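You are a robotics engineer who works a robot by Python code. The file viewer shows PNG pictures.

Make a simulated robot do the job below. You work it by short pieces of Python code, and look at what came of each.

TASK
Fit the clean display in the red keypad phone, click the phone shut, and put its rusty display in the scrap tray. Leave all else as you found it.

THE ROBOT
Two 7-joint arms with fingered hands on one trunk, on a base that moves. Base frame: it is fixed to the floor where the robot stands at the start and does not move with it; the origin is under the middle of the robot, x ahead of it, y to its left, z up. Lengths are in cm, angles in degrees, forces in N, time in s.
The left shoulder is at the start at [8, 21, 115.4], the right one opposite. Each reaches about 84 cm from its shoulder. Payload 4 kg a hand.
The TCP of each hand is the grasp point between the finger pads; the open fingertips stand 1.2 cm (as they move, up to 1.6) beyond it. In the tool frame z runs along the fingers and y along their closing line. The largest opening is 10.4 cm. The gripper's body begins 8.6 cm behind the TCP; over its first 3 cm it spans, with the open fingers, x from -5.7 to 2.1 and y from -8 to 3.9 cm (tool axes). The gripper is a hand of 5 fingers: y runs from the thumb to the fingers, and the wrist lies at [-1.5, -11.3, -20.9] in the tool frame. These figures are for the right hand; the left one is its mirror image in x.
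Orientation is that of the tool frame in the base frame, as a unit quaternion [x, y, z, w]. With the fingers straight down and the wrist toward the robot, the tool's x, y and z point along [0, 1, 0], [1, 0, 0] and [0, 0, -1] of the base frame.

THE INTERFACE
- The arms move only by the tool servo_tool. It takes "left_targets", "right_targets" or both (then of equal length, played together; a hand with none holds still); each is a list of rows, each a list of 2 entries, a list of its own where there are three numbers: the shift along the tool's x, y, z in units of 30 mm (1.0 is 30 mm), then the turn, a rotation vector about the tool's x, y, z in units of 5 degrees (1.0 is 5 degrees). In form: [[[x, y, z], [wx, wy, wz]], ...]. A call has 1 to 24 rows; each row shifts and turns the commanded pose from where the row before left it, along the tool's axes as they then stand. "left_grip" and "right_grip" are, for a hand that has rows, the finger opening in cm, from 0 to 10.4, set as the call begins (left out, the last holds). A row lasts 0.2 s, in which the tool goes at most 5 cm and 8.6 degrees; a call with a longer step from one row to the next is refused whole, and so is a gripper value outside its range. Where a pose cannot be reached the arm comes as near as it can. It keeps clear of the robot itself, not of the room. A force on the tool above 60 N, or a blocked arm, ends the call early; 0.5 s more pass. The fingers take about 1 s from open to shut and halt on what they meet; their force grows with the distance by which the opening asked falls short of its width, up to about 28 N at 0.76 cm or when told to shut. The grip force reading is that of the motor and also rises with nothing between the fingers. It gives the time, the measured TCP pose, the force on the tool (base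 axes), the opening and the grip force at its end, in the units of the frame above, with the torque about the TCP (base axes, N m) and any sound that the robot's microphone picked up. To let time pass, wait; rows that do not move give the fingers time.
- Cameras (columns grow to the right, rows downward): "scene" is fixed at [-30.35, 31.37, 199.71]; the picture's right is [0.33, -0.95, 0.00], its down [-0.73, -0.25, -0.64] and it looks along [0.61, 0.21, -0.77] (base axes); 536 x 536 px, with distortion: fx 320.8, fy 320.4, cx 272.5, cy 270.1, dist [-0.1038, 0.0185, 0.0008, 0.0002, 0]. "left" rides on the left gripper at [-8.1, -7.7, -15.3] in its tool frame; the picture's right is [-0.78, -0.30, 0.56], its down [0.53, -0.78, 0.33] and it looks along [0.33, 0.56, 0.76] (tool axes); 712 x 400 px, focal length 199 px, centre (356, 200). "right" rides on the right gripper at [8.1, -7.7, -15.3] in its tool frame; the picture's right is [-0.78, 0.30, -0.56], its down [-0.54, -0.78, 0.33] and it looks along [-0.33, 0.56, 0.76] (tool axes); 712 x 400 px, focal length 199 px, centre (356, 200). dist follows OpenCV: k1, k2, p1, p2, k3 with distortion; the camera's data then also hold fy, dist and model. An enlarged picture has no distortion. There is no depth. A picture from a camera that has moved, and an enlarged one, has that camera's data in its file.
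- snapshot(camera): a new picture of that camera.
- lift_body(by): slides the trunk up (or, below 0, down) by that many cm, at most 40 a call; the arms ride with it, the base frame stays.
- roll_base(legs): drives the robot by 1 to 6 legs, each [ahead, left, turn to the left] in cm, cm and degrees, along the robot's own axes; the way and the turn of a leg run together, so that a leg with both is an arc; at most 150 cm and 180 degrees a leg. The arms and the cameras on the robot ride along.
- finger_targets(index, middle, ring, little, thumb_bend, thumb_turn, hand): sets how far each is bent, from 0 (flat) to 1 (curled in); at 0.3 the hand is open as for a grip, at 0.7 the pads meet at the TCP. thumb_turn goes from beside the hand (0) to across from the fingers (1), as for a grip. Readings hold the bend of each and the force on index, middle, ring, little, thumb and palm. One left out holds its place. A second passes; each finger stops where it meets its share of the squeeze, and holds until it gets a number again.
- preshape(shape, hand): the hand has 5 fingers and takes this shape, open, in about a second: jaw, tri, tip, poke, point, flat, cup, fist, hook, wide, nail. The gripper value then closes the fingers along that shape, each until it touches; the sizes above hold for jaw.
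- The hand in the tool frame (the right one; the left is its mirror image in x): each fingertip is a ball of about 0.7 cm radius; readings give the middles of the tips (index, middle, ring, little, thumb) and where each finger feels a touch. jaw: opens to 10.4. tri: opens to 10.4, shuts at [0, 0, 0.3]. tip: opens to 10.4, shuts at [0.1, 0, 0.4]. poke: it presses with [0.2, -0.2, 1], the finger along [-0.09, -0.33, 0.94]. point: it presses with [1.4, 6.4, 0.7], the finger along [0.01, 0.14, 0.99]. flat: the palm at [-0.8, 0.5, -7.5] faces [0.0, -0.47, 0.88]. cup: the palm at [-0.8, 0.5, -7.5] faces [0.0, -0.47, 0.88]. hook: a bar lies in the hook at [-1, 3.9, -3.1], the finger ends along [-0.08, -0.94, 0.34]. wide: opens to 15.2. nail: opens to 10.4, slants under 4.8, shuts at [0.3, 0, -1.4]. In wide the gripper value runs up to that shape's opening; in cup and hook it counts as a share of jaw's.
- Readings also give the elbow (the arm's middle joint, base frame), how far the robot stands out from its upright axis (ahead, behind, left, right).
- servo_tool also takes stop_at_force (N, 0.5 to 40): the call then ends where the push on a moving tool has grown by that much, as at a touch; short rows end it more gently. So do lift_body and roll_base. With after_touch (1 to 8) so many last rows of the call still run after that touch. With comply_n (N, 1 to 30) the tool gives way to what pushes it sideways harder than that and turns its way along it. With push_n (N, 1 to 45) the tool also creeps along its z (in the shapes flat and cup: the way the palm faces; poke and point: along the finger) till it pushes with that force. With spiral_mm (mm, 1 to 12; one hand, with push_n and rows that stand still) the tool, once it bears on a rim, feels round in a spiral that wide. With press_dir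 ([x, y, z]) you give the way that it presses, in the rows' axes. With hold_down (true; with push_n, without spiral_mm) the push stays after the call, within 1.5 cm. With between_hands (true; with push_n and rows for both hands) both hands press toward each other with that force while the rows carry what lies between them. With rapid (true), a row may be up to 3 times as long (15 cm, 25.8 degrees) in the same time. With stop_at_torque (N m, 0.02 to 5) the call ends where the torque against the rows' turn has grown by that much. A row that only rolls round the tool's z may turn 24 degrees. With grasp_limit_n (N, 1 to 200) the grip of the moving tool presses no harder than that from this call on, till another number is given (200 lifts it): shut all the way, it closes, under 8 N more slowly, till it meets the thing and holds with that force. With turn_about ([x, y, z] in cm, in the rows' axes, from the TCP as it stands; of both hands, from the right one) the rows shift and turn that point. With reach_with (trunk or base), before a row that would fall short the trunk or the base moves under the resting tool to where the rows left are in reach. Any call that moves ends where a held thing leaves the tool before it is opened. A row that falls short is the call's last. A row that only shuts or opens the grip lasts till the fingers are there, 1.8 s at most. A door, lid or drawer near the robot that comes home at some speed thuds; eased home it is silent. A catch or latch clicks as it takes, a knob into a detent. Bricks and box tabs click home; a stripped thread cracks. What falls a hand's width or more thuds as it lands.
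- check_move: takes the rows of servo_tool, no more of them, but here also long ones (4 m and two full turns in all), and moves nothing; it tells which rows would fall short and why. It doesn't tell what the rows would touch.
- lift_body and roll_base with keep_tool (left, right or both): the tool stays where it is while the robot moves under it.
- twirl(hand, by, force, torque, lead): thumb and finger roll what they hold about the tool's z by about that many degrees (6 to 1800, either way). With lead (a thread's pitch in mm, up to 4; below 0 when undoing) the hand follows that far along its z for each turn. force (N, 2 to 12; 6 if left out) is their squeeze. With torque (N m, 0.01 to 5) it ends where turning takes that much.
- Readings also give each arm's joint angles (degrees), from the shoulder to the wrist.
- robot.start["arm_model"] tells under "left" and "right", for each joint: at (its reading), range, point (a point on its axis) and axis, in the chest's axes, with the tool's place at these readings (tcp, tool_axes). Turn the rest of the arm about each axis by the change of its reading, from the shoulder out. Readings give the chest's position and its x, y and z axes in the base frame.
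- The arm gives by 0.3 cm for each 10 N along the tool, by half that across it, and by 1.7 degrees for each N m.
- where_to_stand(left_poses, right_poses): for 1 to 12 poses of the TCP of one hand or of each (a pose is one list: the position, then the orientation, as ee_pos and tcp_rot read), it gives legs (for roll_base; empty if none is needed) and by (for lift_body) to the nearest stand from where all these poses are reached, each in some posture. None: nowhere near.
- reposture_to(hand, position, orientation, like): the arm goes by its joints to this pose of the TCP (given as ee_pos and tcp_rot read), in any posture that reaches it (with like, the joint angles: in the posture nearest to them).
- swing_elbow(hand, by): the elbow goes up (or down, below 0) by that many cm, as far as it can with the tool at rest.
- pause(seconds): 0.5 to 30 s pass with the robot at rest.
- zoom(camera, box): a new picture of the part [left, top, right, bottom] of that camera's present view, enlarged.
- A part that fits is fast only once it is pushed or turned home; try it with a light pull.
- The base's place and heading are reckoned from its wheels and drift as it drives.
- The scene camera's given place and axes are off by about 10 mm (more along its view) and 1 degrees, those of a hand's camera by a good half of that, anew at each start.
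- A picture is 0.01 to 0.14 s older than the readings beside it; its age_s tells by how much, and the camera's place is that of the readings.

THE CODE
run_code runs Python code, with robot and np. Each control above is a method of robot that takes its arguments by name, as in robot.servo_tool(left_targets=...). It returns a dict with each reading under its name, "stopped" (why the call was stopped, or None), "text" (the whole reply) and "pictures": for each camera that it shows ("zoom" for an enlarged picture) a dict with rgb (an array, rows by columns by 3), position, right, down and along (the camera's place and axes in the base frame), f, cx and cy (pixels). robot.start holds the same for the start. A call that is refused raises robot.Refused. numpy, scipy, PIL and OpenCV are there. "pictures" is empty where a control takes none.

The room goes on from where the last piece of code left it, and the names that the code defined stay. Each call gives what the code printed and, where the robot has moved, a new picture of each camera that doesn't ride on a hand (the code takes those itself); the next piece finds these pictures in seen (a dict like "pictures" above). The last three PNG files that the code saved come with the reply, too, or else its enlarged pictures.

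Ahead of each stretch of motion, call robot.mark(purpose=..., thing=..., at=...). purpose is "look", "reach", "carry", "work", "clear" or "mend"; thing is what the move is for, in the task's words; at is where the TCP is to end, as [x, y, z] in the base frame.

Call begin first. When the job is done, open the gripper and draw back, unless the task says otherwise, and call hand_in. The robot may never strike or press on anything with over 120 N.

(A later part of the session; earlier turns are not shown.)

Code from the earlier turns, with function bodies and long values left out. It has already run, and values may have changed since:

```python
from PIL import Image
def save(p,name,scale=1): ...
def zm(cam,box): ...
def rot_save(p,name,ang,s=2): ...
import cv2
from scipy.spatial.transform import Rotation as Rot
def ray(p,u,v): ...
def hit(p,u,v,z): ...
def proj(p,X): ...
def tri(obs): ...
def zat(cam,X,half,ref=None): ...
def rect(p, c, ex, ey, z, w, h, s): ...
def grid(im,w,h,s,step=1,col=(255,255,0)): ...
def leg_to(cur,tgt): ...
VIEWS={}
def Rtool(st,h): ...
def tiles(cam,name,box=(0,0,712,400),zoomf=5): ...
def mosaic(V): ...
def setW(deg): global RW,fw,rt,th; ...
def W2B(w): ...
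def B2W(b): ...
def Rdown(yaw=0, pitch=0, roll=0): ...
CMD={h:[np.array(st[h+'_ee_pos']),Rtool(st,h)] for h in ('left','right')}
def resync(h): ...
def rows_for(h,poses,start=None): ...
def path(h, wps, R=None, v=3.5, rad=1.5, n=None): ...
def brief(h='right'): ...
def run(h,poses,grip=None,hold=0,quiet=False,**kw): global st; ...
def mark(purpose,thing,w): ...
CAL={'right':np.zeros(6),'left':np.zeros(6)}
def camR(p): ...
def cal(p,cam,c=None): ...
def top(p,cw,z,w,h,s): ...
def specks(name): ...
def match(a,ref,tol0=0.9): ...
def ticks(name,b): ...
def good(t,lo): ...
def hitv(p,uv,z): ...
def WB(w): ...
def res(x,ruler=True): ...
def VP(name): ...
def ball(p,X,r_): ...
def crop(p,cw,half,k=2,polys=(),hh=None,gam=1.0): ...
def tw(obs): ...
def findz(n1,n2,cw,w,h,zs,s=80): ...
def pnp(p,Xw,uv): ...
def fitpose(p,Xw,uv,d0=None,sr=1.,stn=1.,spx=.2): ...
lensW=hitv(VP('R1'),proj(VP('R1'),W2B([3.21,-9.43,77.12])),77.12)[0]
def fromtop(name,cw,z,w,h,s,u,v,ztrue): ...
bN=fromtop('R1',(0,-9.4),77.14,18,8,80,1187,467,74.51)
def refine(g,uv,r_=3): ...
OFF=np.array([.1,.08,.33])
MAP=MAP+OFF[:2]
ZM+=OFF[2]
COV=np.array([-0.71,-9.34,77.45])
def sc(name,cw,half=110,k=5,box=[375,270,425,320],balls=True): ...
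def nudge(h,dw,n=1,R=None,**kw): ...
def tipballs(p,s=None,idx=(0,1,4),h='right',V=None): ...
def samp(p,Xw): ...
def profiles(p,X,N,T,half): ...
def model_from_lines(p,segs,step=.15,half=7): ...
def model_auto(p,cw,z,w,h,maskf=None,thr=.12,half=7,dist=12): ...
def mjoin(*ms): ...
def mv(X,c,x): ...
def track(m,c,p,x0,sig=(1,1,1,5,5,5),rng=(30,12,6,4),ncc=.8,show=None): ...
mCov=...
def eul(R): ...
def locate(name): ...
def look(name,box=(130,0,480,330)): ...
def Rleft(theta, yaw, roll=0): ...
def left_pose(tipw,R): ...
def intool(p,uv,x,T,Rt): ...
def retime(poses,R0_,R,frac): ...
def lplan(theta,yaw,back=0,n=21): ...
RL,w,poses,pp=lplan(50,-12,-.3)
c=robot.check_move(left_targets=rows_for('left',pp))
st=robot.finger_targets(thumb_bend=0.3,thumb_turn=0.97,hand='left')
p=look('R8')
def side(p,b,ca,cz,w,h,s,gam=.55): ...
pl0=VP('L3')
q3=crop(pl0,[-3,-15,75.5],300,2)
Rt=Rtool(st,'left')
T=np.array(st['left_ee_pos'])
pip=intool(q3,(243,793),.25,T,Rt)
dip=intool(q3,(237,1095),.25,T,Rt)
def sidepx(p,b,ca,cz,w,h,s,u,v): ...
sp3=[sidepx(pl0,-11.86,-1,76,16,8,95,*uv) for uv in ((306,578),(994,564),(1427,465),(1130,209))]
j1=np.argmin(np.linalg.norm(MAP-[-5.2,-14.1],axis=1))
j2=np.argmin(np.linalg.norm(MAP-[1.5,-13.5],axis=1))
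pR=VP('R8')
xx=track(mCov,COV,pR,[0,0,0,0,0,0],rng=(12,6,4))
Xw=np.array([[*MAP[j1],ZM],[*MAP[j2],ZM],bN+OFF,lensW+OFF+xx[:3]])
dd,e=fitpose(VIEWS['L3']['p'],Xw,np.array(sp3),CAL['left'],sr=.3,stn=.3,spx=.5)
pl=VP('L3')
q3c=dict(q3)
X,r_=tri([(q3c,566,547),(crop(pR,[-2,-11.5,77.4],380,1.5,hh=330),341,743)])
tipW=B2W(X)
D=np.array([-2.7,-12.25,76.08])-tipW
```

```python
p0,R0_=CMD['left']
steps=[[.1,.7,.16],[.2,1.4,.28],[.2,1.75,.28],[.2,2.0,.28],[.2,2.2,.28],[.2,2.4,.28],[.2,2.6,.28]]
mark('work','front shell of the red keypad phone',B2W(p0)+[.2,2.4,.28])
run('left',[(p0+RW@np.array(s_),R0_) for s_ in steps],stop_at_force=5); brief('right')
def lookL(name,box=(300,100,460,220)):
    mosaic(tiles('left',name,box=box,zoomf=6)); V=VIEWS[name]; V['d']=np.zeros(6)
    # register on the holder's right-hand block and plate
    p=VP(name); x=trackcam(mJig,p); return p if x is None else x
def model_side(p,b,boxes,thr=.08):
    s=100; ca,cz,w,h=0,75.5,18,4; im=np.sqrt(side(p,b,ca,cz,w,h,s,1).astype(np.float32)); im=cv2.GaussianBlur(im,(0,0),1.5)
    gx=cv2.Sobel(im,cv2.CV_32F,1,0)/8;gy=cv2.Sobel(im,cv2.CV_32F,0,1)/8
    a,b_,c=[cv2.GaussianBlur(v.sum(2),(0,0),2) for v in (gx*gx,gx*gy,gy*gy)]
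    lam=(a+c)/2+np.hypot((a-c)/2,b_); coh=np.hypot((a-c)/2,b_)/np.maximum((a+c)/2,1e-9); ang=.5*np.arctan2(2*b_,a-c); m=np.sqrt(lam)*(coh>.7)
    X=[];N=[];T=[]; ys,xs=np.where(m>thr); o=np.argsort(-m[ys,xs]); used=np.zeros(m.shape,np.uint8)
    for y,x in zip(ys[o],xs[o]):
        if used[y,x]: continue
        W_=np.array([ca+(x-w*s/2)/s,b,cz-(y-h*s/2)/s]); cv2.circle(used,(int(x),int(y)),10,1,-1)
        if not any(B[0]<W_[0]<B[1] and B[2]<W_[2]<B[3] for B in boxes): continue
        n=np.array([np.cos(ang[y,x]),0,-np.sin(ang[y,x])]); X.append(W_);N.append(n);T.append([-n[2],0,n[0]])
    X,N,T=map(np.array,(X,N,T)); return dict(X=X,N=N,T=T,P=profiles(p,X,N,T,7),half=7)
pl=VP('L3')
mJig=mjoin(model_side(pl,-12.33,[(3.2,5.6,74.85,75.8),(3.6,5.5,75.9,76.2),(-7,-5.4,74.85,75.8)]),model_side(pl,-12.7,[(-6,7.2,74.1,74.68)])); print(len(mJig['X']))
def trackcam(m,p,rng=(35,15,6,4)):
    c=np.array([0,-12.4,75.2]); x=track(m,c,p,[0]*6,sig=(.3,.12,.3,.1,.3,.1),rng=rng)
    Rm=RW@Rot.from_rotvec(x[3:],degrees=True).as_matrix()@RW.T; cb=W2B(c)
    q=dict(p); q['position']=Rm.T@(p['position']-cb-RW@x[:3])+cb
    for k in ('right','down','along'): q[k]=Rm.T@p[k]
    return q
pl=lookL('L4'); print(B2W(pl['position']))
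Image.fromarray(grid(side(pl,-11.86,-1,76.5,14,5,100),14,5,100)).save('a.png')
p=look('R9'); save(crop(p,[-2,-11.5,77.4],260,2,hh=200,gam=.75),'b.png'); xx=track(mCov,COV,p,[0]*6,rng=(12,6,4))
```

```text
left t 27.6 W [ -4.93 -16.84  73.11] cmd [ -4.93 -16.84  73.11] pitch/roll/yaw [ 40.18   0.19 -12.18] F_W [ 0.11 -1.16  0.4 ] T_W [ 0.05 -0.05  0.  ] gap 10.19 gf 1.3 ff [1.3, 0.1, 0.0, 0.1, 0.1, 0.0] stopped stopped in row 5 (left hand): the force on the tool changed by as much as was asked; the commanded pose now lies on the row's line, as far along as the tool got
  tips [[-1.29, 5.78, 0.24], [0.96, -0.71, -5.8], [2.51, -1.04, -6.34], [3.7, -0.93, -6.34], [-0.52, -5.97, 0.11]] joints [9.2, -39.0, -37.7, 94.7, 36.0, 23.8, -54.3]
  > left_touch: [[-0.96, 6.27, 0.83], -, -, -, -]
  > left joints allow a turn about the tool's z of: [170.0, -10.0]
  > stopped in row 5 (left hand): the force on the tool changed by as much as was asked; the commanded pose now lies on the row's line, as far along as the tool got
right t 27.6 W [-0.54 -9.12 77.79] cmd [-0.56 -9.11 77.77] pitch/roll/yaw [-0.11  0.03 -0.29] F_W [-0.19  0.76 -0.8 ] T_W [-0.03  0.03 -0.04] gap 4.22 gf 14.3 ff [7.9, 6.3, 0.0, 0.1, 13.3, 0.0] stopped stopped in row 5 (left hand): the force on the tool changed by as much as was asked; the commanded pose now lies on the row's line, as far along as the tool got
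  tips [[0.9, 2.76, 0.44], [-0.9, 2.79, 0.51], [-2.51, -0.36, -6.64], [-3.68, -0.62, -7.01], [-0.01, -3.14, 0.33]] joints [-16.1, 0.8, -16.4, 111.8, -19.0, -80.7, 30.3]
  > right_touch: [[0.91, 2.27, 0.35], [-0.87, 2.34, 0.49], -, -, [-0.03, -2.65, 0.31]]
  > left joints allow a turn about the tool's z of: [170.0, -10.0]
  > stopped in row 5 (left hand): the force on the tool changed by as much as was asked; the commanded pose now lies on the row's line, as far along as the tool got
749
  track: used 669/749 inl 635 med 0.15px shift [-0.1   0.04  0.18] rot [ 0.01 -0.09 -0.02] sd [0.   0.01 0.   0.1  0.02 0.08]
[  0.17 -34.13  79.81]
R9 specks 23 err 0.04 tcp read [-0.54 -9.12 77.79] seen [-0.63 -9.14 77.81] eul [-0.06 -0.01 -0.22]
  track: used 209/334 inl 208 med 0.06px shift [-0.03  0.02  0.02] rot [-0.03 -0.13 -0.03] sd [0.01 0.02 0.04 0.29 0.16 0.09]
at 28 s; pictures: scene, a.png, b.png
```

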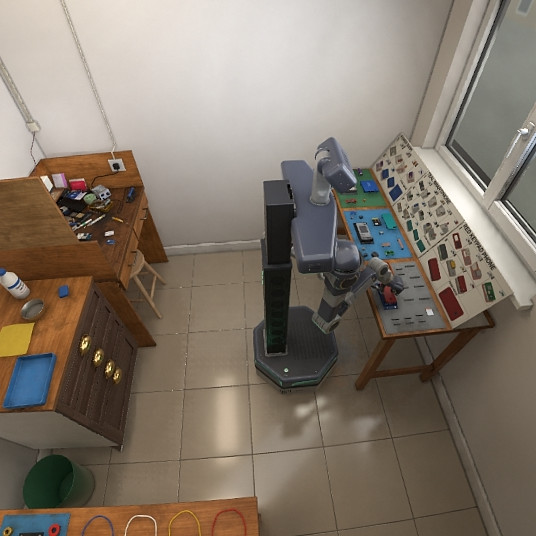

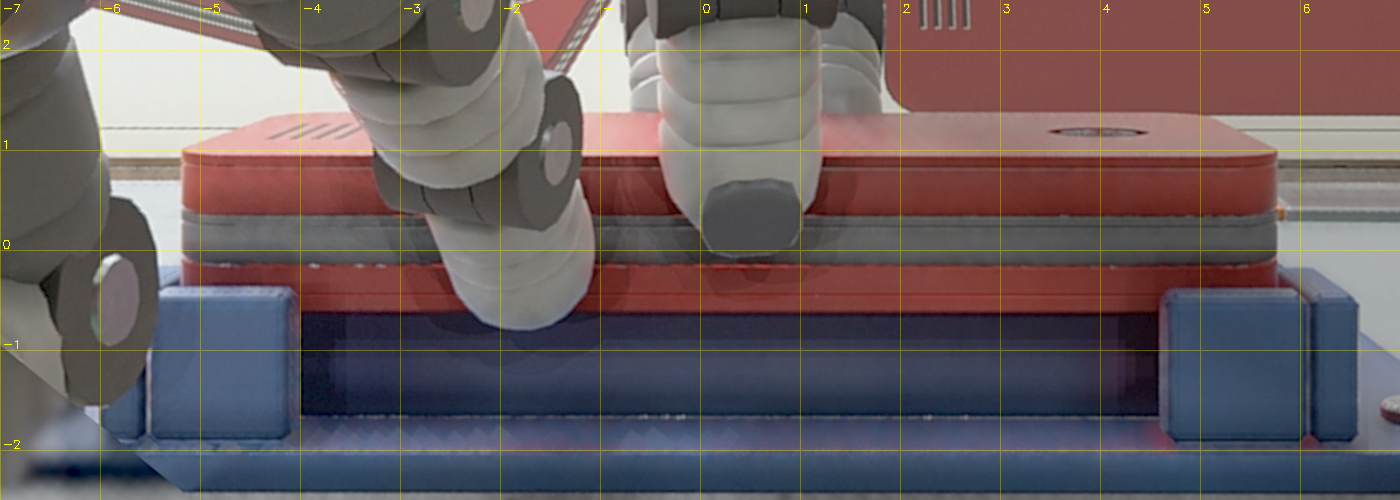

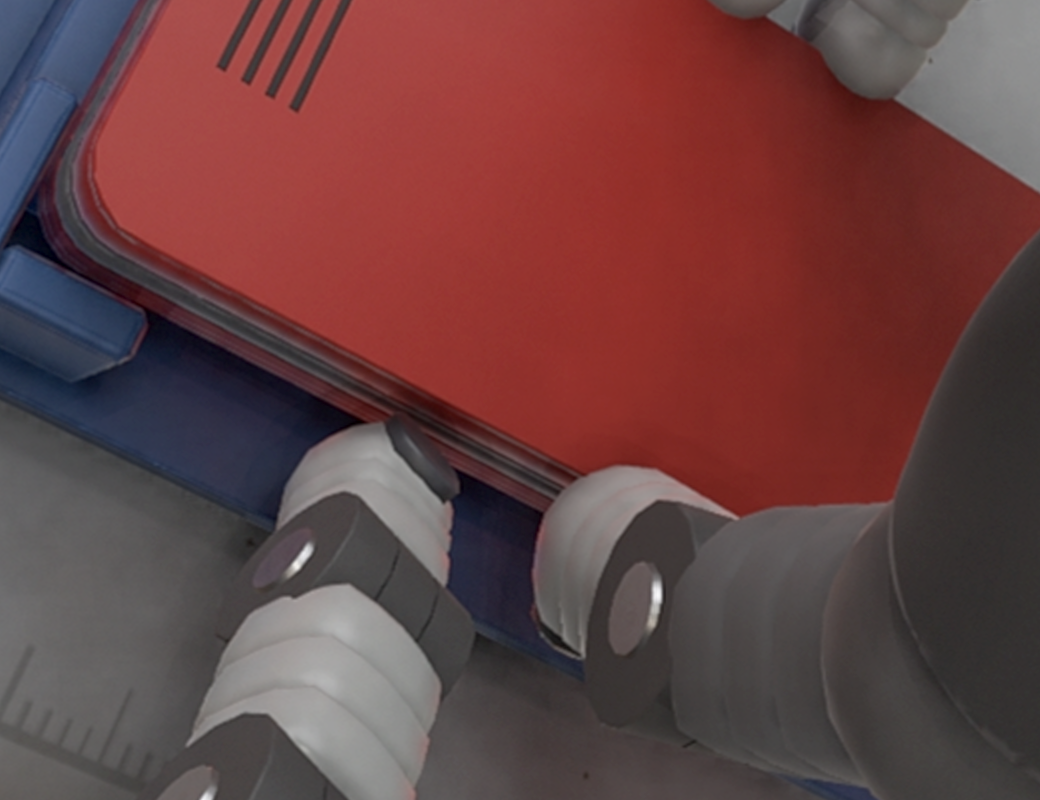

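```python
p0,R0_=CMD['left']
steps=[[0.05,-0.03,-.3],[0.05,.15,-.33],[0.05,.35,-.33],[0.05,.55,-.33],[0.05,.7,-.33]]
mark('work','front shell of the red keypad phone',B2W(p0)+steps[-1])
run('left',[(p0+RW@np.array(s_),R0_) for s_ in steps],hold=2,stop_at_force=20); brief('right')
pl=lookL('L5'); print(B2W(pl['position']))
Image.fromarray(grid(side(pl,-11.86,-1,76.5,14,5,100),14,5,100)).save('a.png')
p=look('R10'); save(crop(p,[-2,-11.5,77.4],260,2,hh=200,gam=.75),'b.png'); xx=track(mCov,COV,p,[0]*6,rng=(12,6,4))
```

```text
left t 29.4 W [ -4.87 -16.46  73.16] cmd [ -4.88 -16.14  72.78] pitch/roll/yaw [ 41.15   0.09 -12.54] F_W [ -2.46 -12.02   4.2 ] T_W [ 0.55 -0.18 -0.08] gap 9.86 gf 7.6 ff [14.2, 0.0, 0.1, 0.0, 0.0, 0.0] stopped None
  tips [[-1.26, 5.4, 0.3], [0.96, -0.71, -5.8], [2.51, -1.04, -6.34], [3.7, -0.93, -6.34], [-0.52, -5.97, 0.11]] joints [8.5, -37.7, -37.7, 93.8, 35.8, 24.5, -53.3]
  > left_mean force: [-2.86, 11.02, 4.12]
  > left_touch: [[-0.85, 5.84, 0.87], -, -, -, -]
  > left joints allow a turn about the tool's z of: [160.0, -10.0]
right t 29.4 W [-0.69 -9.14 77.79] cmd [-0.56 -9.11 77.77] pitch/roll/yaw [ 0.    0.   -0.16] F_W [ 1.3   2.48 -0.5 ] T_W [-0.01 -0.    0.01] gap 4.19 gf 14.0 ff [8.4, 7.2, 0.0, 0.0, 12.4, 0.0] stopped None
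  tips [[0.9, 2.76, 0.44], [-0.79, 2.78, 0.4], [-2.51, -0.36, -6.64], [-3.68, -0.62, -7.01], [-0.01, -3.05, 0.3]] joints [-16.0, 0.8, -16.4, 111.7, -18.9, -80.7, 30.2]
  > right_mean force: [0.55, -3.22, -0.69]
  > right_touch: [[0.86, 2.47, 0.35], [-0.78, 2.41, 0.51], -, -, [-0.05, -2.61, 0.3]]
  > left joints allow a turn about the tool's z of: [160.0, -10.0]
  track: used 652/749 inl 618 med 0.14px shift [-0.11  0.09  0.15] rot [ 0.03  0.02 -0.1 ] sd [0.   0.01 0.   0.11 0.03 0.11]
[  0.19 -33.99  79.56]
R10 specks 23 err 0.04 tcp read [-0.69 -9.14 77.79] seen [-0.61 -9.19 77.87] eul [ 0.01 -0.04 -0.19]
  track: used 208/334 inl 208 med 0.06px shift [-0.03  0.02  0.03] rot [ 0.38 -0.1  -0.14] sd [0.01 0.02 0.04 0.3  0.16 0.09]
at 29 s; pictures: scene, a.png, b.png
```

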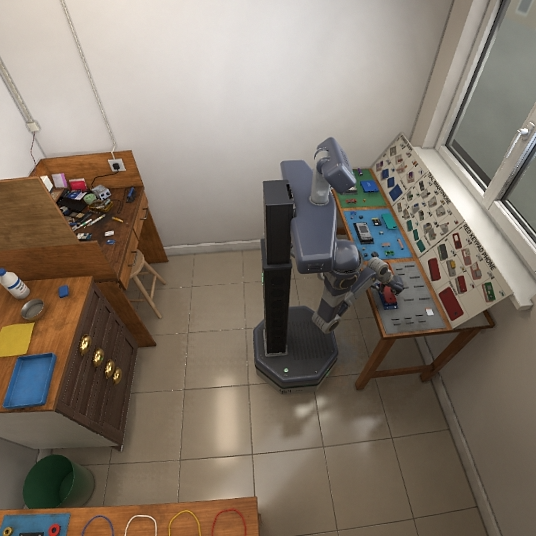

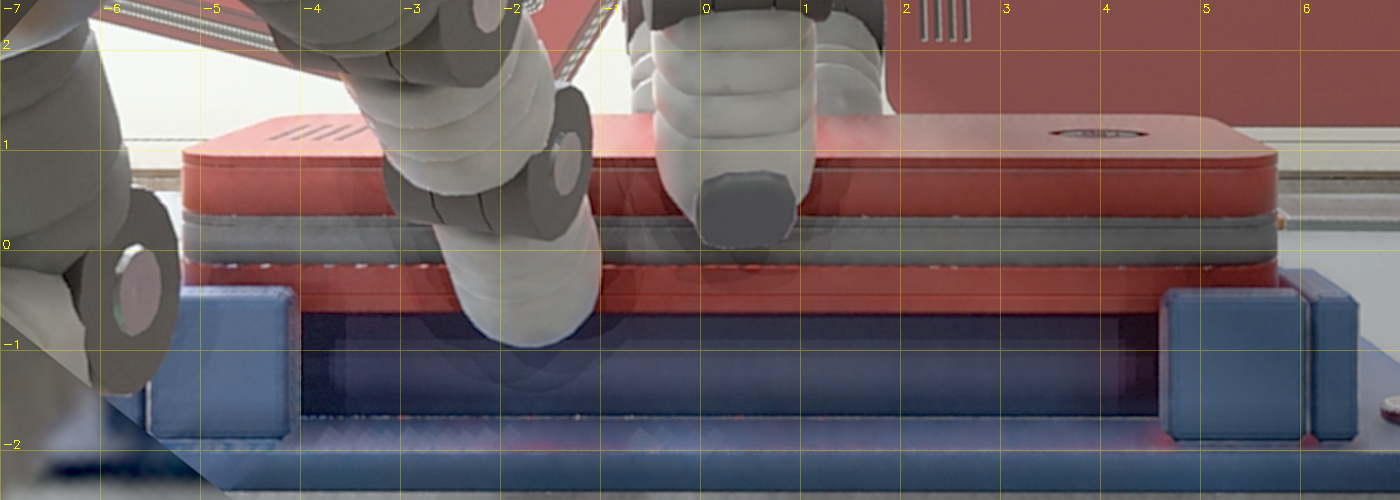

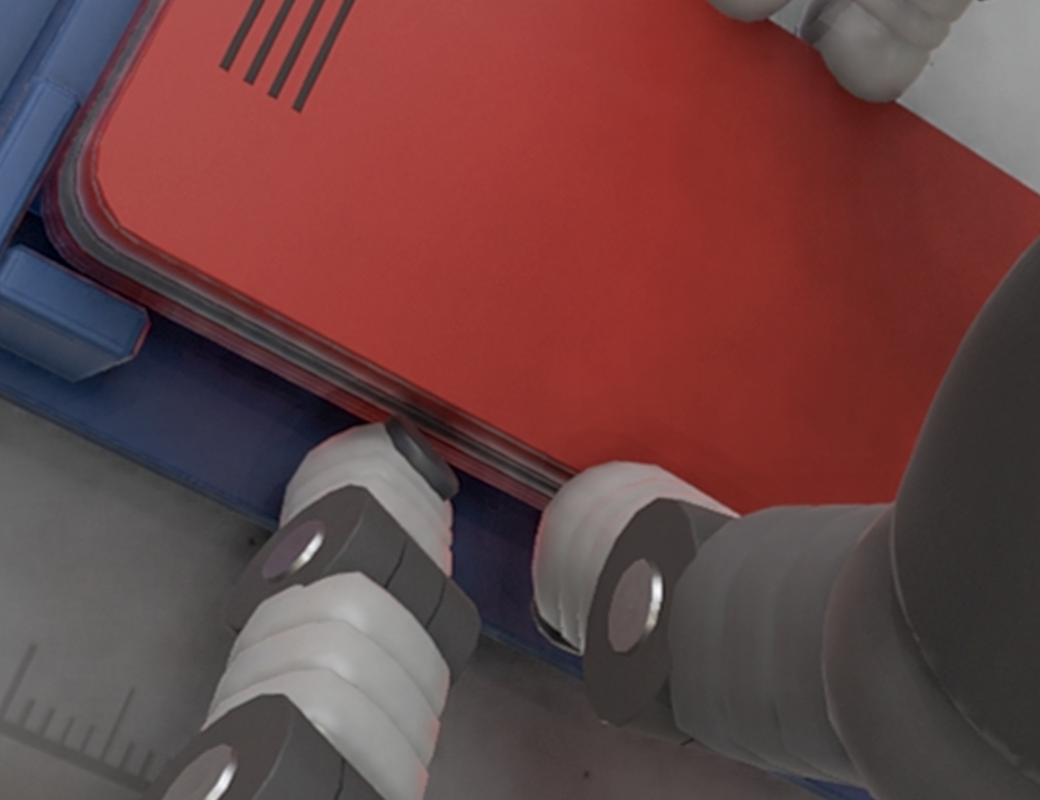

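```python
nudge('left',[0,.33,0],n=2,hold=2,stop_at_force=12)
mark('work','back cover of the red keypad phone',[-0.6,-9.15,78.7])
nudge('right',[0,0.04,0.9],n=6,stop_at_force=16); brief('left')
pl=lookL('L6')
Image.fromarray(grid(side(pl,-11.86,-1,77,14,6,100),14,6,100)).save('a.png')
p=look('R11'); xx=track(mCov,COV,p,[0,0,VIEWS['R11']['tcp'][2]-77.8,0,0,0],rng=(12,6,4),show='b.png')
```

```text
left t 30.4 W [ -4.86 -16.42  73.2 ] cmd [ -4.88 -15.81  72.78] pitch/roll/yaw [ 41.5   -0.02 -12.69] F_W [ -3.13 -15.03   6.  ] T_W [ 0.78 -0.23 -0.15] gap 9.74 gf 9.7 ff [19.4, 0.0, 0.0, 0.1, 0.1, 0.0] stopped None
  tips [[-1.37, 5.2, 0.25], [0.96, -0.71, -5.8], [2.51, -1.04, -6.34], [3.7, -0.93, -6.34], [-0.52, -5.97, 0.11]] joints [8.1, -37.3, -37.5, 93.7, 35.7, 24.7, -52.9]
  > left_mean force: [-4.02, 15.27, 6.44]
  > left_touch: [[-0.92, 5.88, 0.84], -, -, -, -]
  > left joints allow a turn about the tool's z of: [160.0, -10.0]
right t 32.0 W [-0.54 -8.8  78.81] cmd [-0.56 -9.07 78.67] pitch/roll/yaw [ 0.58 -0.01 -0.41] F_W [ 1.05  7.49 -2.6 ] T_W [ 0.19  0.01 -0.11] gap 3.61 gf 13.9 ff [8.3, 8.2, 0.1, 0.1, 13.0, 0.0] stopped None
  tips [[0.91, 2.73, 0.35], [-0.93, 2.69, 0.4], [-2.51, -0.36, -6.64], [-3.68, -0.62, -7.01], [0.04, -2.51, 0.31]] joints [-16.1, 1.8, -16.3, 112.6, -18.9, -82.0, 30.0]
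  > right_touch: [[1.0, 2.28, 0.56], [-0.9, 2.2, 0.5], -, -, [-0.38, -2.73, 1.05]]
  > right joints allow a turn about the tool's z of: [60.0, -240.0]
left t 32.0 W [ -5.02 -16.05  73.11] cmd [ -4.88 -15.81  72.78] pitch/roll/yaw [ 40.89   0.08 -12.44] F_W [-1.03 -8.6   4.3 ] T_W [ 0.49 -0.14 -0.1 ] gap 10.14 gf 6.5 ff [12.1, 0.0, 0.0, 0.0, 0.0, 0.1] stopped None
  tips [[-1.33, 5.56, 0.2], [0.96, -0.71, -5.8], [2.51, -1.04, -6.34], [3.7, -0.93, -6.34], [-0.52, -5.97, 0.11]] joints [9.1, -37.3, -37.8, 93.7, 35.9, 24.0, -53.4]
  > left_touch: [[-0.97, 6.26, 0.75], -, -, -, -]
  > right joints allow a turn about the tool's z of: [60.0, -240.0]
  track: used 643/749 inl 597 med 0.15px shift [-0.1   0.1   0.18] rot [ 0.01 -0.12 -0.19] sd [0.   0.01 0.   0.1  0.03 0.11]
R11 specks 24 err 0.04 tcp read [-0.54 -8.8  78.81] seen [-0.54 -8.78 78.77] eul [ 0.51  0.02 -0.45]
  track: used 67/334 inl 45 med 0.63px shift [-0.05  0.48  0.38] rot [0.82 7.4  6.54] sd [0.02 0.05 0.12 0.8  0.49 0.26]
at 32 s; pictures: scene, a.png, b.png
```

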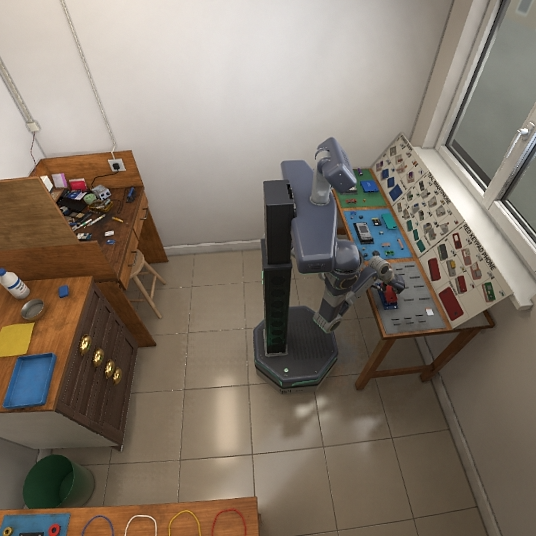

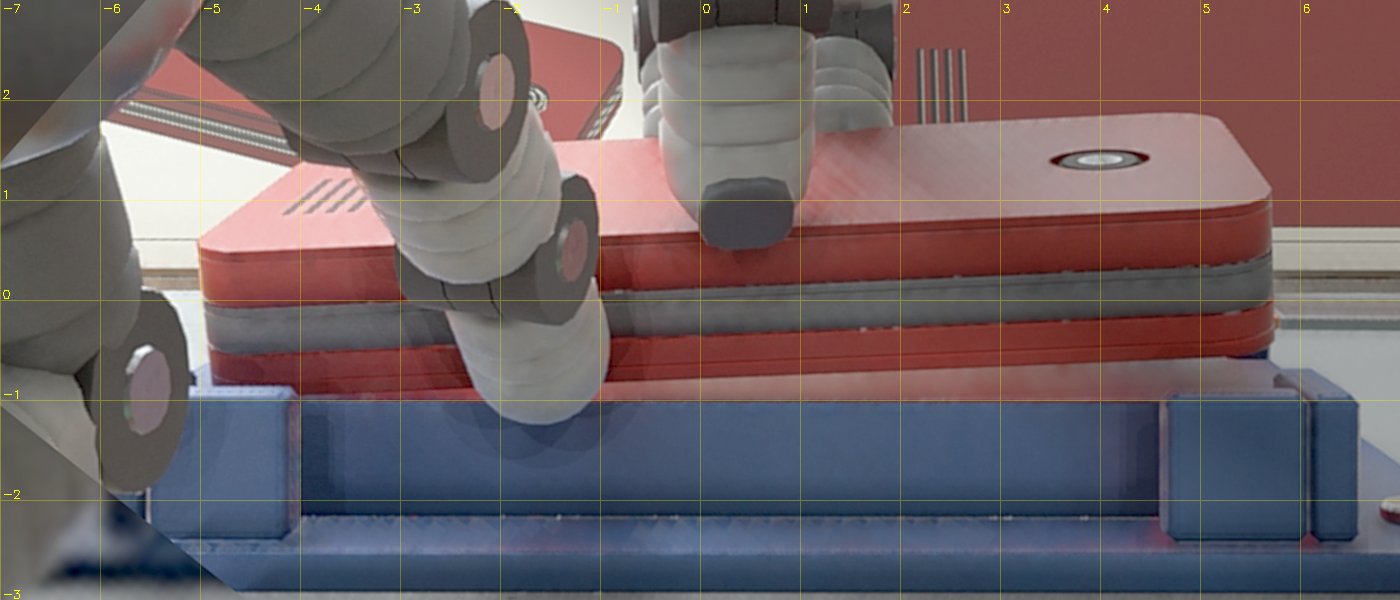

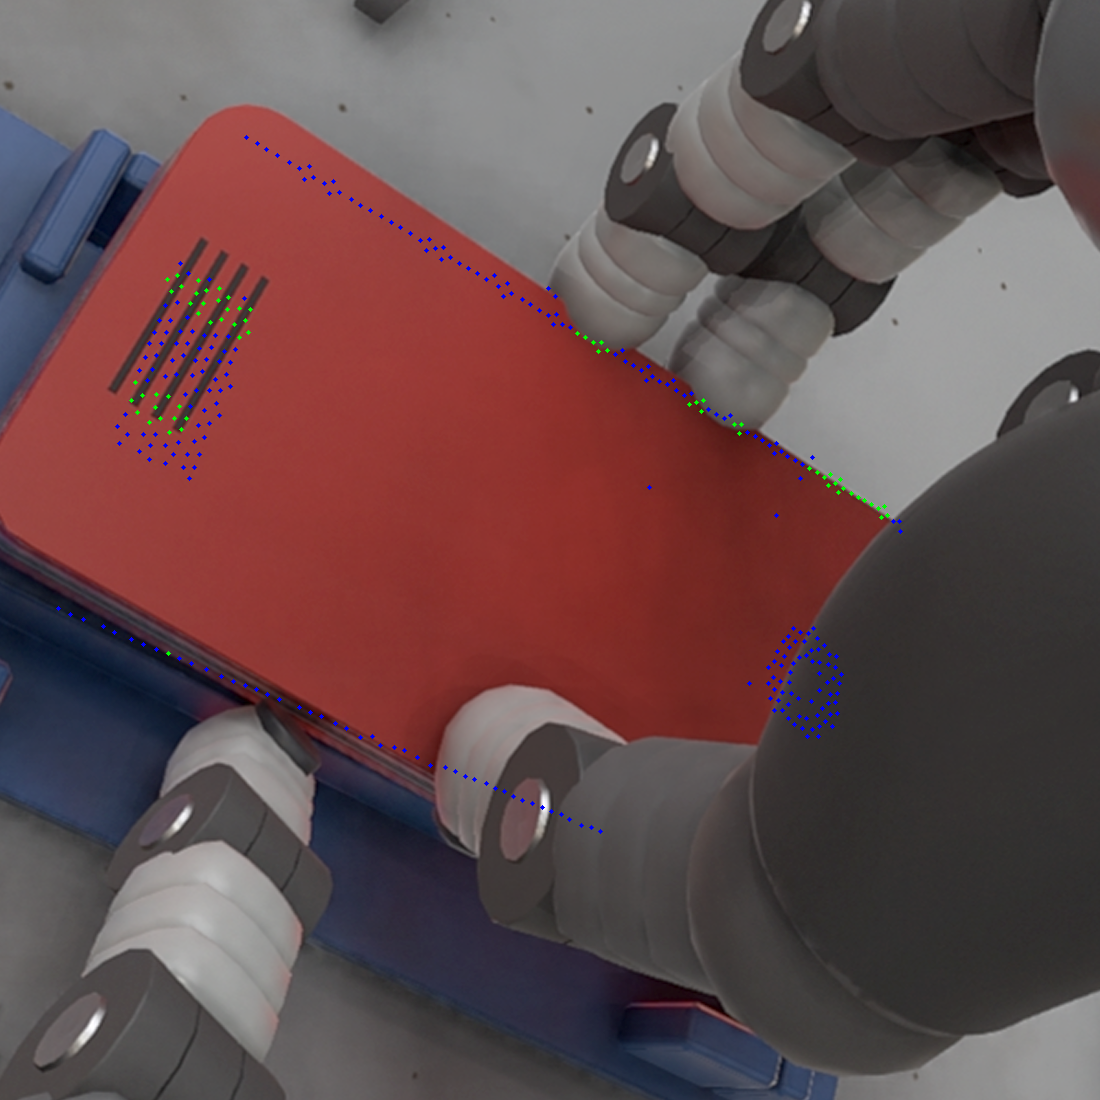

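```python
p=VP('R11')
best=[]
for x0 in ([0.05,.55,.75,9,-2.5,0],[0.0,.5,.7,8,-2.5,-1],[0.1,.6,.8,10,-2.5,1]):
    xx=track(mCov,COV,p,x0,rng=(20,12,6,4),show='a.png')
save(sc('S7',[0,-10,77.4],k=4,half=130,balls=False),'b.png')
V=VIEWS['R5']; q5=crop(VP('R5'),[-0.7,-9.4,77.4],380,1.6,hh=330); T=W2B(V['tcp'])
print('idx DIP',intool(q5,(659,173),1.6,T,V['R']),'PIP',intool(q5,(788,55),1.65,T,V['R']),'thumb IP',intool(q5,(549,814),.92,T,V['R']))
```

```text
track: used 177/334 inl 175 med 0.04px shift [0.02 0.34 0.62] rot [ 9.05 -3.24 -2.83] sd [0.01 0.03 0.06 0.45 0.24 0.13]
  track: used 177/334 inl 175 med 0.04px shift [0.02 0.34 0.62] rot [ 9.03 -3.25 -2.83] sd [0.01 0.03 0.06 0.45 0.25 0.13]
  track: used 178/334 inl 176 med 0.05px shift [0.02 0.35 0.61] rot [ 9.11 -3.2  -2.81] sd [0.01 0.03 0.06 0.46 0.25 0.13]
idx DIP [ 1.6   3.75 -0.74] PIP [ 1.65  4.43 -3.11] thumb IP [ 0.92 -4.11 -1.87]
at 32 s; pictures: a.png, b.png
```

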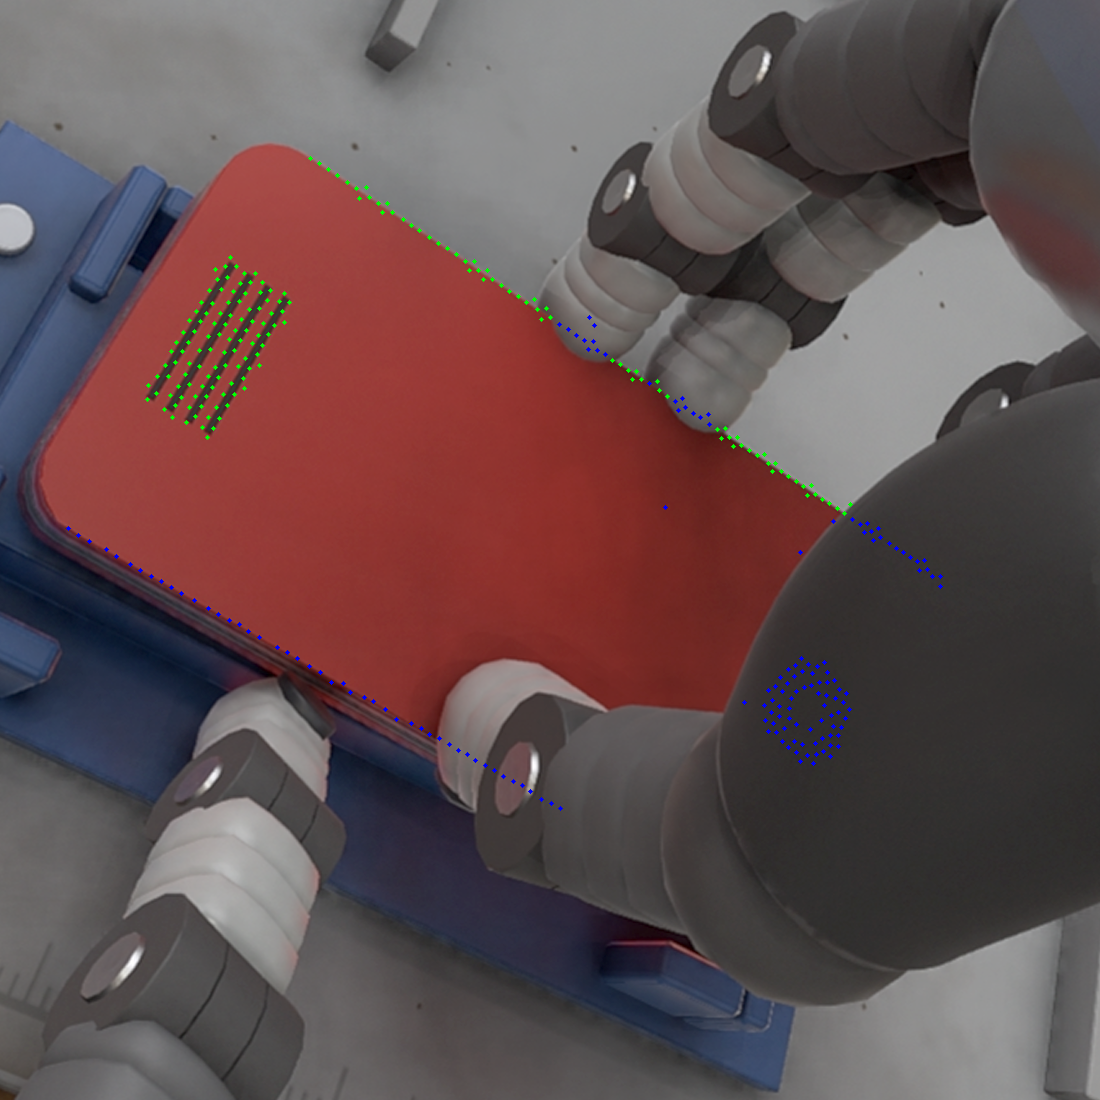

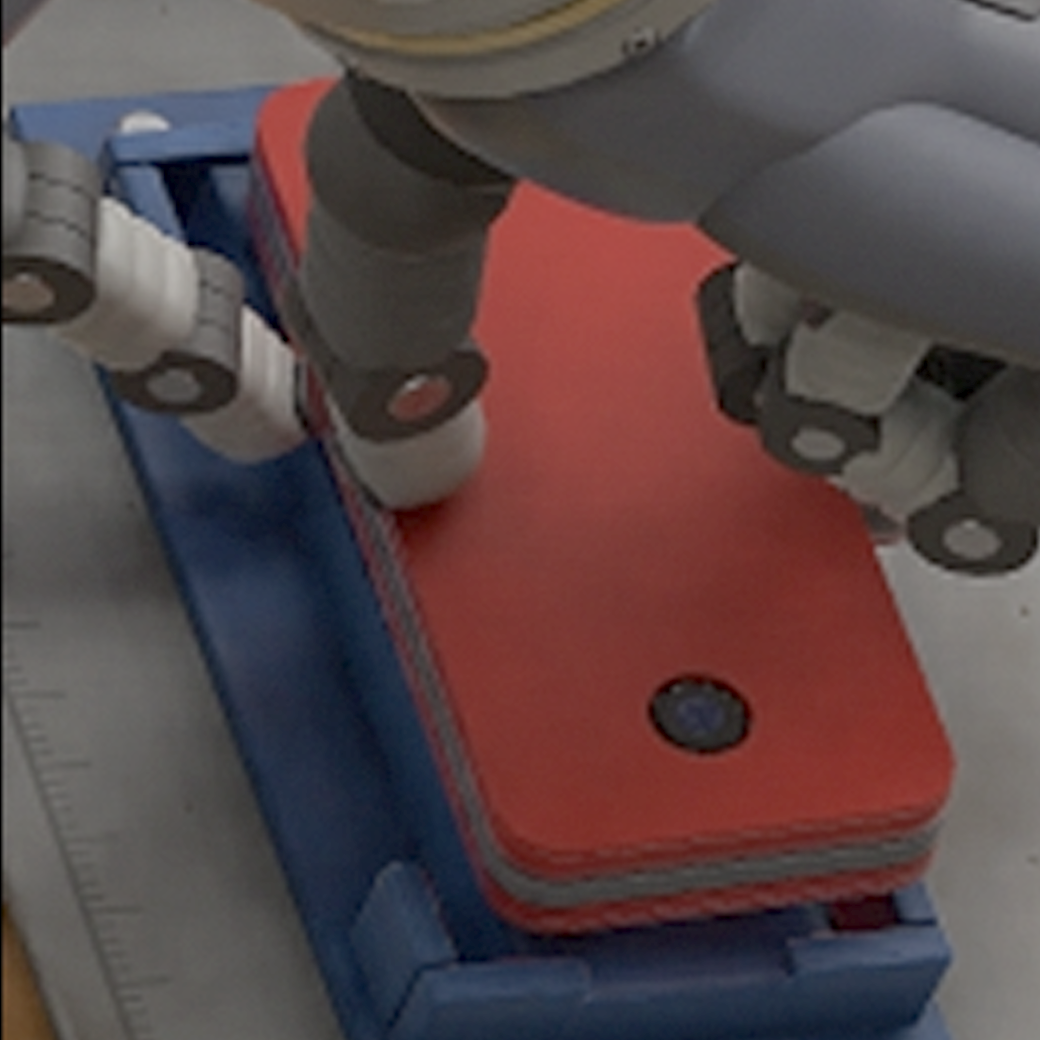

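```python
def both(pl_,pr_,**kw):
    global st
    st=robot.servo_tool(left_targets=rows_for('left',pl_),right_targets=rows_for('right',pr_),**kw)
    CMD['left']=[pl_[-1][0].copy(),pl_[-1][1].copy()]; CMD['right']=[pr_[-1][0].copy(),pr_[-1][1].copy()]
    if st['stopped']: resync('left');resync('right')
    brief('left');brief('right')
def lin(h,dw,n): 
    p0,R0_=CMD[h]; return [(p0+RW@np.array(dw,float)*(i+1)/n,R0_) for i in range(n)]
mark('mend','red keypad phone',[-0.56,-9.2,78.4])
both(lin('left',[0,-1.7,0.3],6),lin('right',[0,-0.12,-0.3],6))
pl=lookL('L7')
Image.fromarray(grid(side(pl,-11.86,-1,77,14,6,100),14,6,100)).save('a.png')
p=look('R12'); xx=track(mCov,COV,p,[0,-.1,.4,7,-2,0],rng=(35,20,12,6,4),show='b.png')
```

```text
left t 33.7 W [ -4.92 -17.51  73.1 ] cmd [ -4.88 -17.51  73.08] pitch/roll/yaw [ 40.07   0.2  -12.18] F_W [-0.14  0.4   0.3 ] T_W [-0.02 -0.01  0.05] gap 10.27 gf 0.1 ff [0.0, 0.0, 0.1, 0.0, 0.0, 0.0] stopped None
  tips [[-1.35, 5.71, 0.19], [0.96, -0.71, -5.8], [2.51, -1.04, -6.34], [3.7, -0.93, -6.34], [-0.52, -5.97, 0.11]] joints [8.5, -39.9, -37.5, 94.8, 35.4, 24.7, -54.0]
  > left joints allow a turn about the tool's z of: [170.0, -10.0]
  > right joints allow a turn about the tool's z of: [60.0, -240.0]
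right t 33.7 W [-0.55 -9.01 78.42] cmd [-0.56 -9.19 78.37] pitch/roll/yaw [-0.09  0.14 -0.29] F_W [0.5 2.2 0.5] T_W [ 0.03  0.02 -0.08] gap 3.58 gf 13.7 ff [6.6, 6.3, 0.0, 0.0, 15.9, 0.1] stopped None
  tips [[0.88, 2.47, 0.42], [-1.0, 2.51, 0.39], [-2.51, -0.36, -6.64], [-3.68, -0.62, -7.01], [-0.14, -2.71, 0.32]] joints [-16.1, 1.4, -16.4, 112.6, -18.8, -82.1, 30.1]
  > right_touch: [[0.91, 2.07, 0.49], [-0.82, 2.08, 0.35], -, -, [-0.64, -2.85, 1.1]]
  > left joints allow a turn about the tool's z of: [170.0, -10.0]
  > right joints allow a turn about the tool's z of: [60.0, -240.0]
  track: used 686/749 inl 671 med 0.13px shift [-0.13  0.13  0.02] rot [-0.03 -0.07 -0.  ] sd [0.   0.01 0.   0.11 0.02 0.08]
R12 specks 25 err 0.04 tcp read [-0.55 -9.01 78.42] seen [-0.59 -9.08 78.47] eul [-0.04  0.06 -0.31]
  track: used 178/334 inl 177 med 0.07px shift [ 0.09 -0.19  0.37] rot [ 8.1  -1.52  0.94] sd [0.01 0.02 0.05 0.42 0.28 0.13]
at 34 s; pictures: scene, a.png, b.png
```

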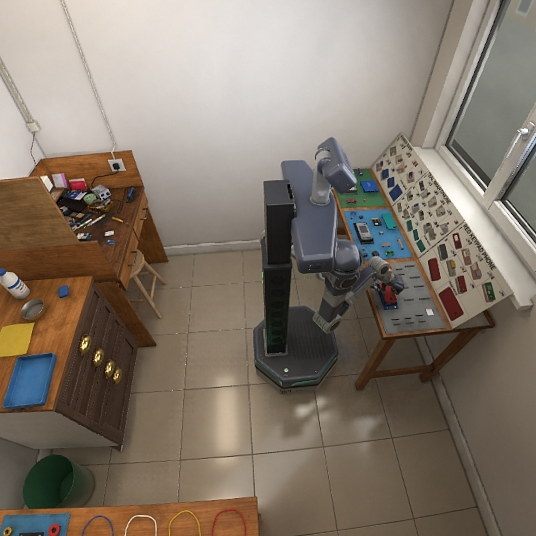

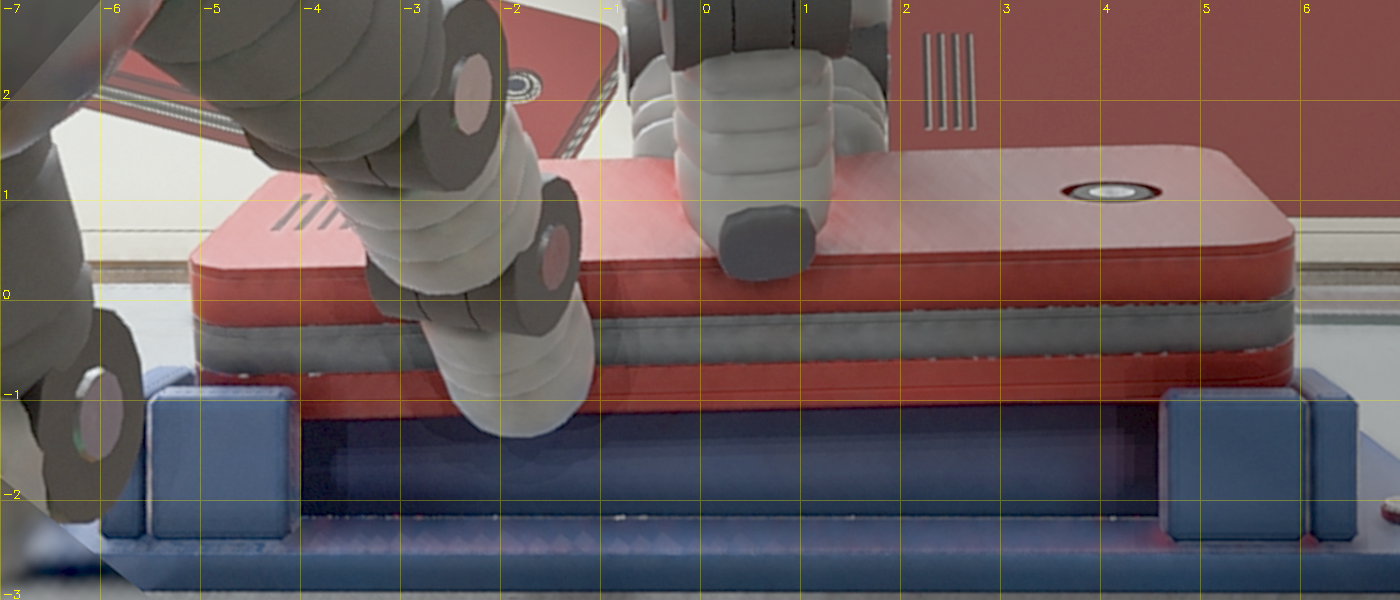

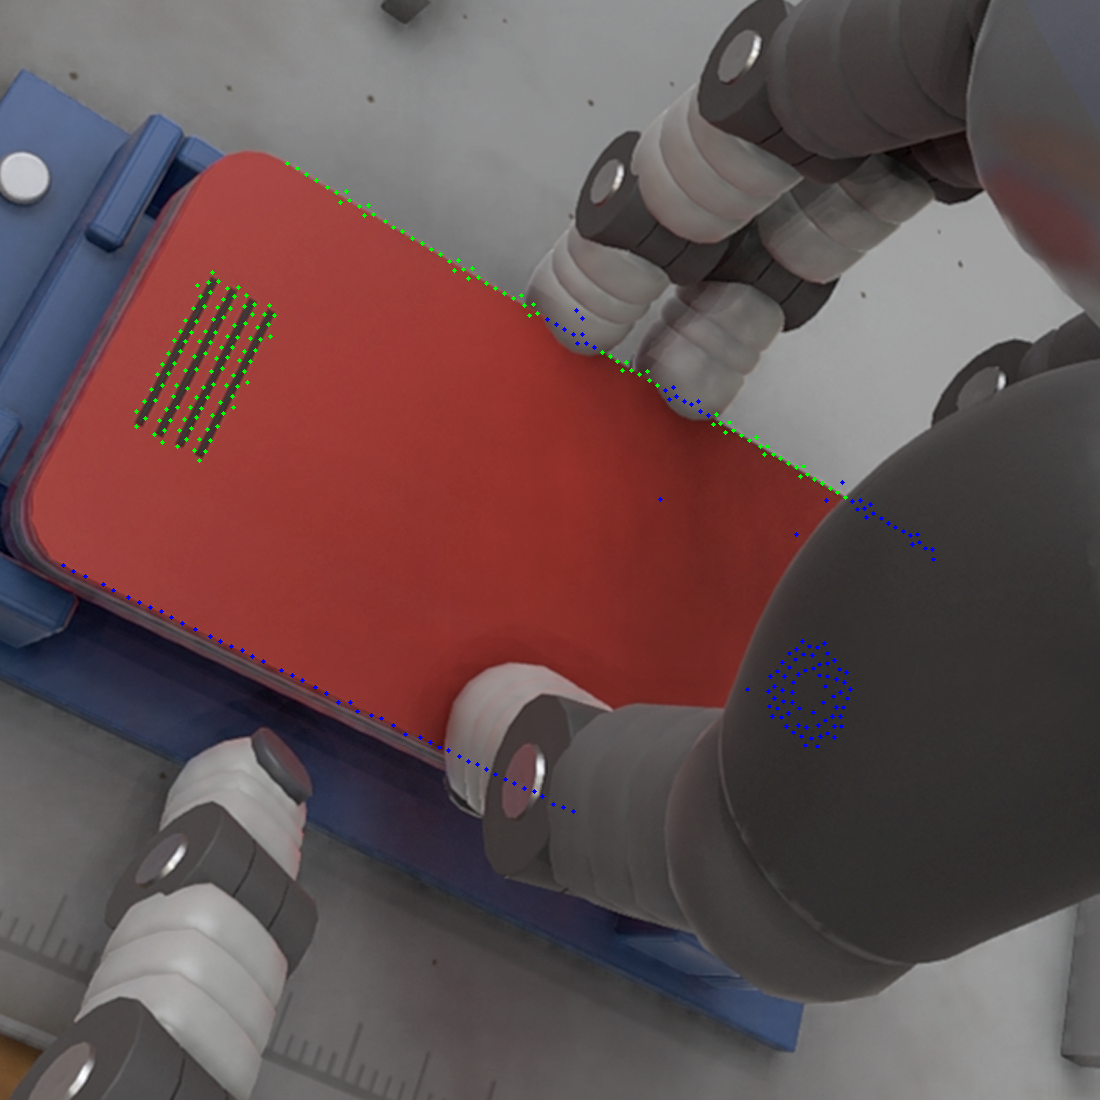

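```python
def undo(V,c,x,k=1.):
    # TCP pose (work frame) that carries a held part from pose x back toward its seat by the share k
    Rm=Rot.from_rotvec(np.array(x[3:])*k,degrees=True).as_matrix(); c=np.array(c,float)
    w=Rm.T@(V['tcp']-c-x[:3])+c+x[:3]*(1-k); return w,RW@Rm.T@RW.T@V['R']
V=VIEWS['R12']; poses=[]
for k in (.25,.5,.7,.85,1.):
    w,R=undo(V,COV,xx,k); w=w+[0.03-0.1*(1-k),0.0,0.02]; poses.append((W2B(w),R)); print(w,eul(R))
mark('mend','red keypad phone',w)
run('right',poses,stop_at_force=5)
pl=lookL('L8')
Image.fromarray(grid(side(pl,-11.86,-1,77,14,6,100),14,6,100)).save('a.png')
p=look('R13'); xx=track(mCov,COV,p,[0]*6,rng=(20,12,6,4),show='b.png')
```

```text
[-0.65 -9.01 78.38] [-2.07  0.42 -0.55]
[-0.64 -8.94 78.27] [-4.1   0.78 -0.81]
[-0.64 -8.88 78.19] [-5.73  1.06 -1.03]
[-0.63 -8.84 78.12] [-6.95  1.26 -1.19]
[-0.63 -8.8  78.05] [-8.17  1.46 -1.36]
right t 35.2 W [-0.63 -8.83 78.04] cmd [-0.63 -8.8  78.05] pitch/roll/yaw [-8.1   1.63 -1.39] F_W [ 0.18 -0.09 -0.6 ] T_W [0.   0.   0.01] gap 3.51 gf 13.6 ff [5.9, 6.2, 0.1, 0.0, 16.7, 0.1] stopped None
  tips [[0.92, 2.37, 0.43], [-0.77, 2.47, 0.43], [-2.51, -0.36, -6.64], [-3.68, -0.62, -7.01], [-0.02, -2.68, 0.39]] joints [-14.7, 7.7, -14.5, 108.7, -11.1, -90.1, 28.5]
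  > right_touch: [[0.91, 2.06, 0.49], [-0.79, 2.04, 0.41], -, -, [-0.42, -2.87, 1.11]]
  > right joints allow a turn about the tool's z of: [50.0, -230.0]
  track: used 684/749 inl 665 med 0.13px shift [-0.13  0.15  0.03] rot [-0.03 -0.07  0.  ] sd [0.   0.01 0.   0.12 0.02 0.08]
R13 specks 27 err 0.04 tcp read [-0.63 -8.83 78.04] seen [-0.65 -8.8  78.16] eul [-8.16  1.65 -1.43]
  track: used 175/334 inl 175 med 0.06px shift [-0.06 -0.04  0.08] rot [ 0.4  -1.06 -0.  ] sd [0.01 0.02 0.06 0.45 0.29 0.11]
at 35 s; pictures: scene, a.png, b.png
```

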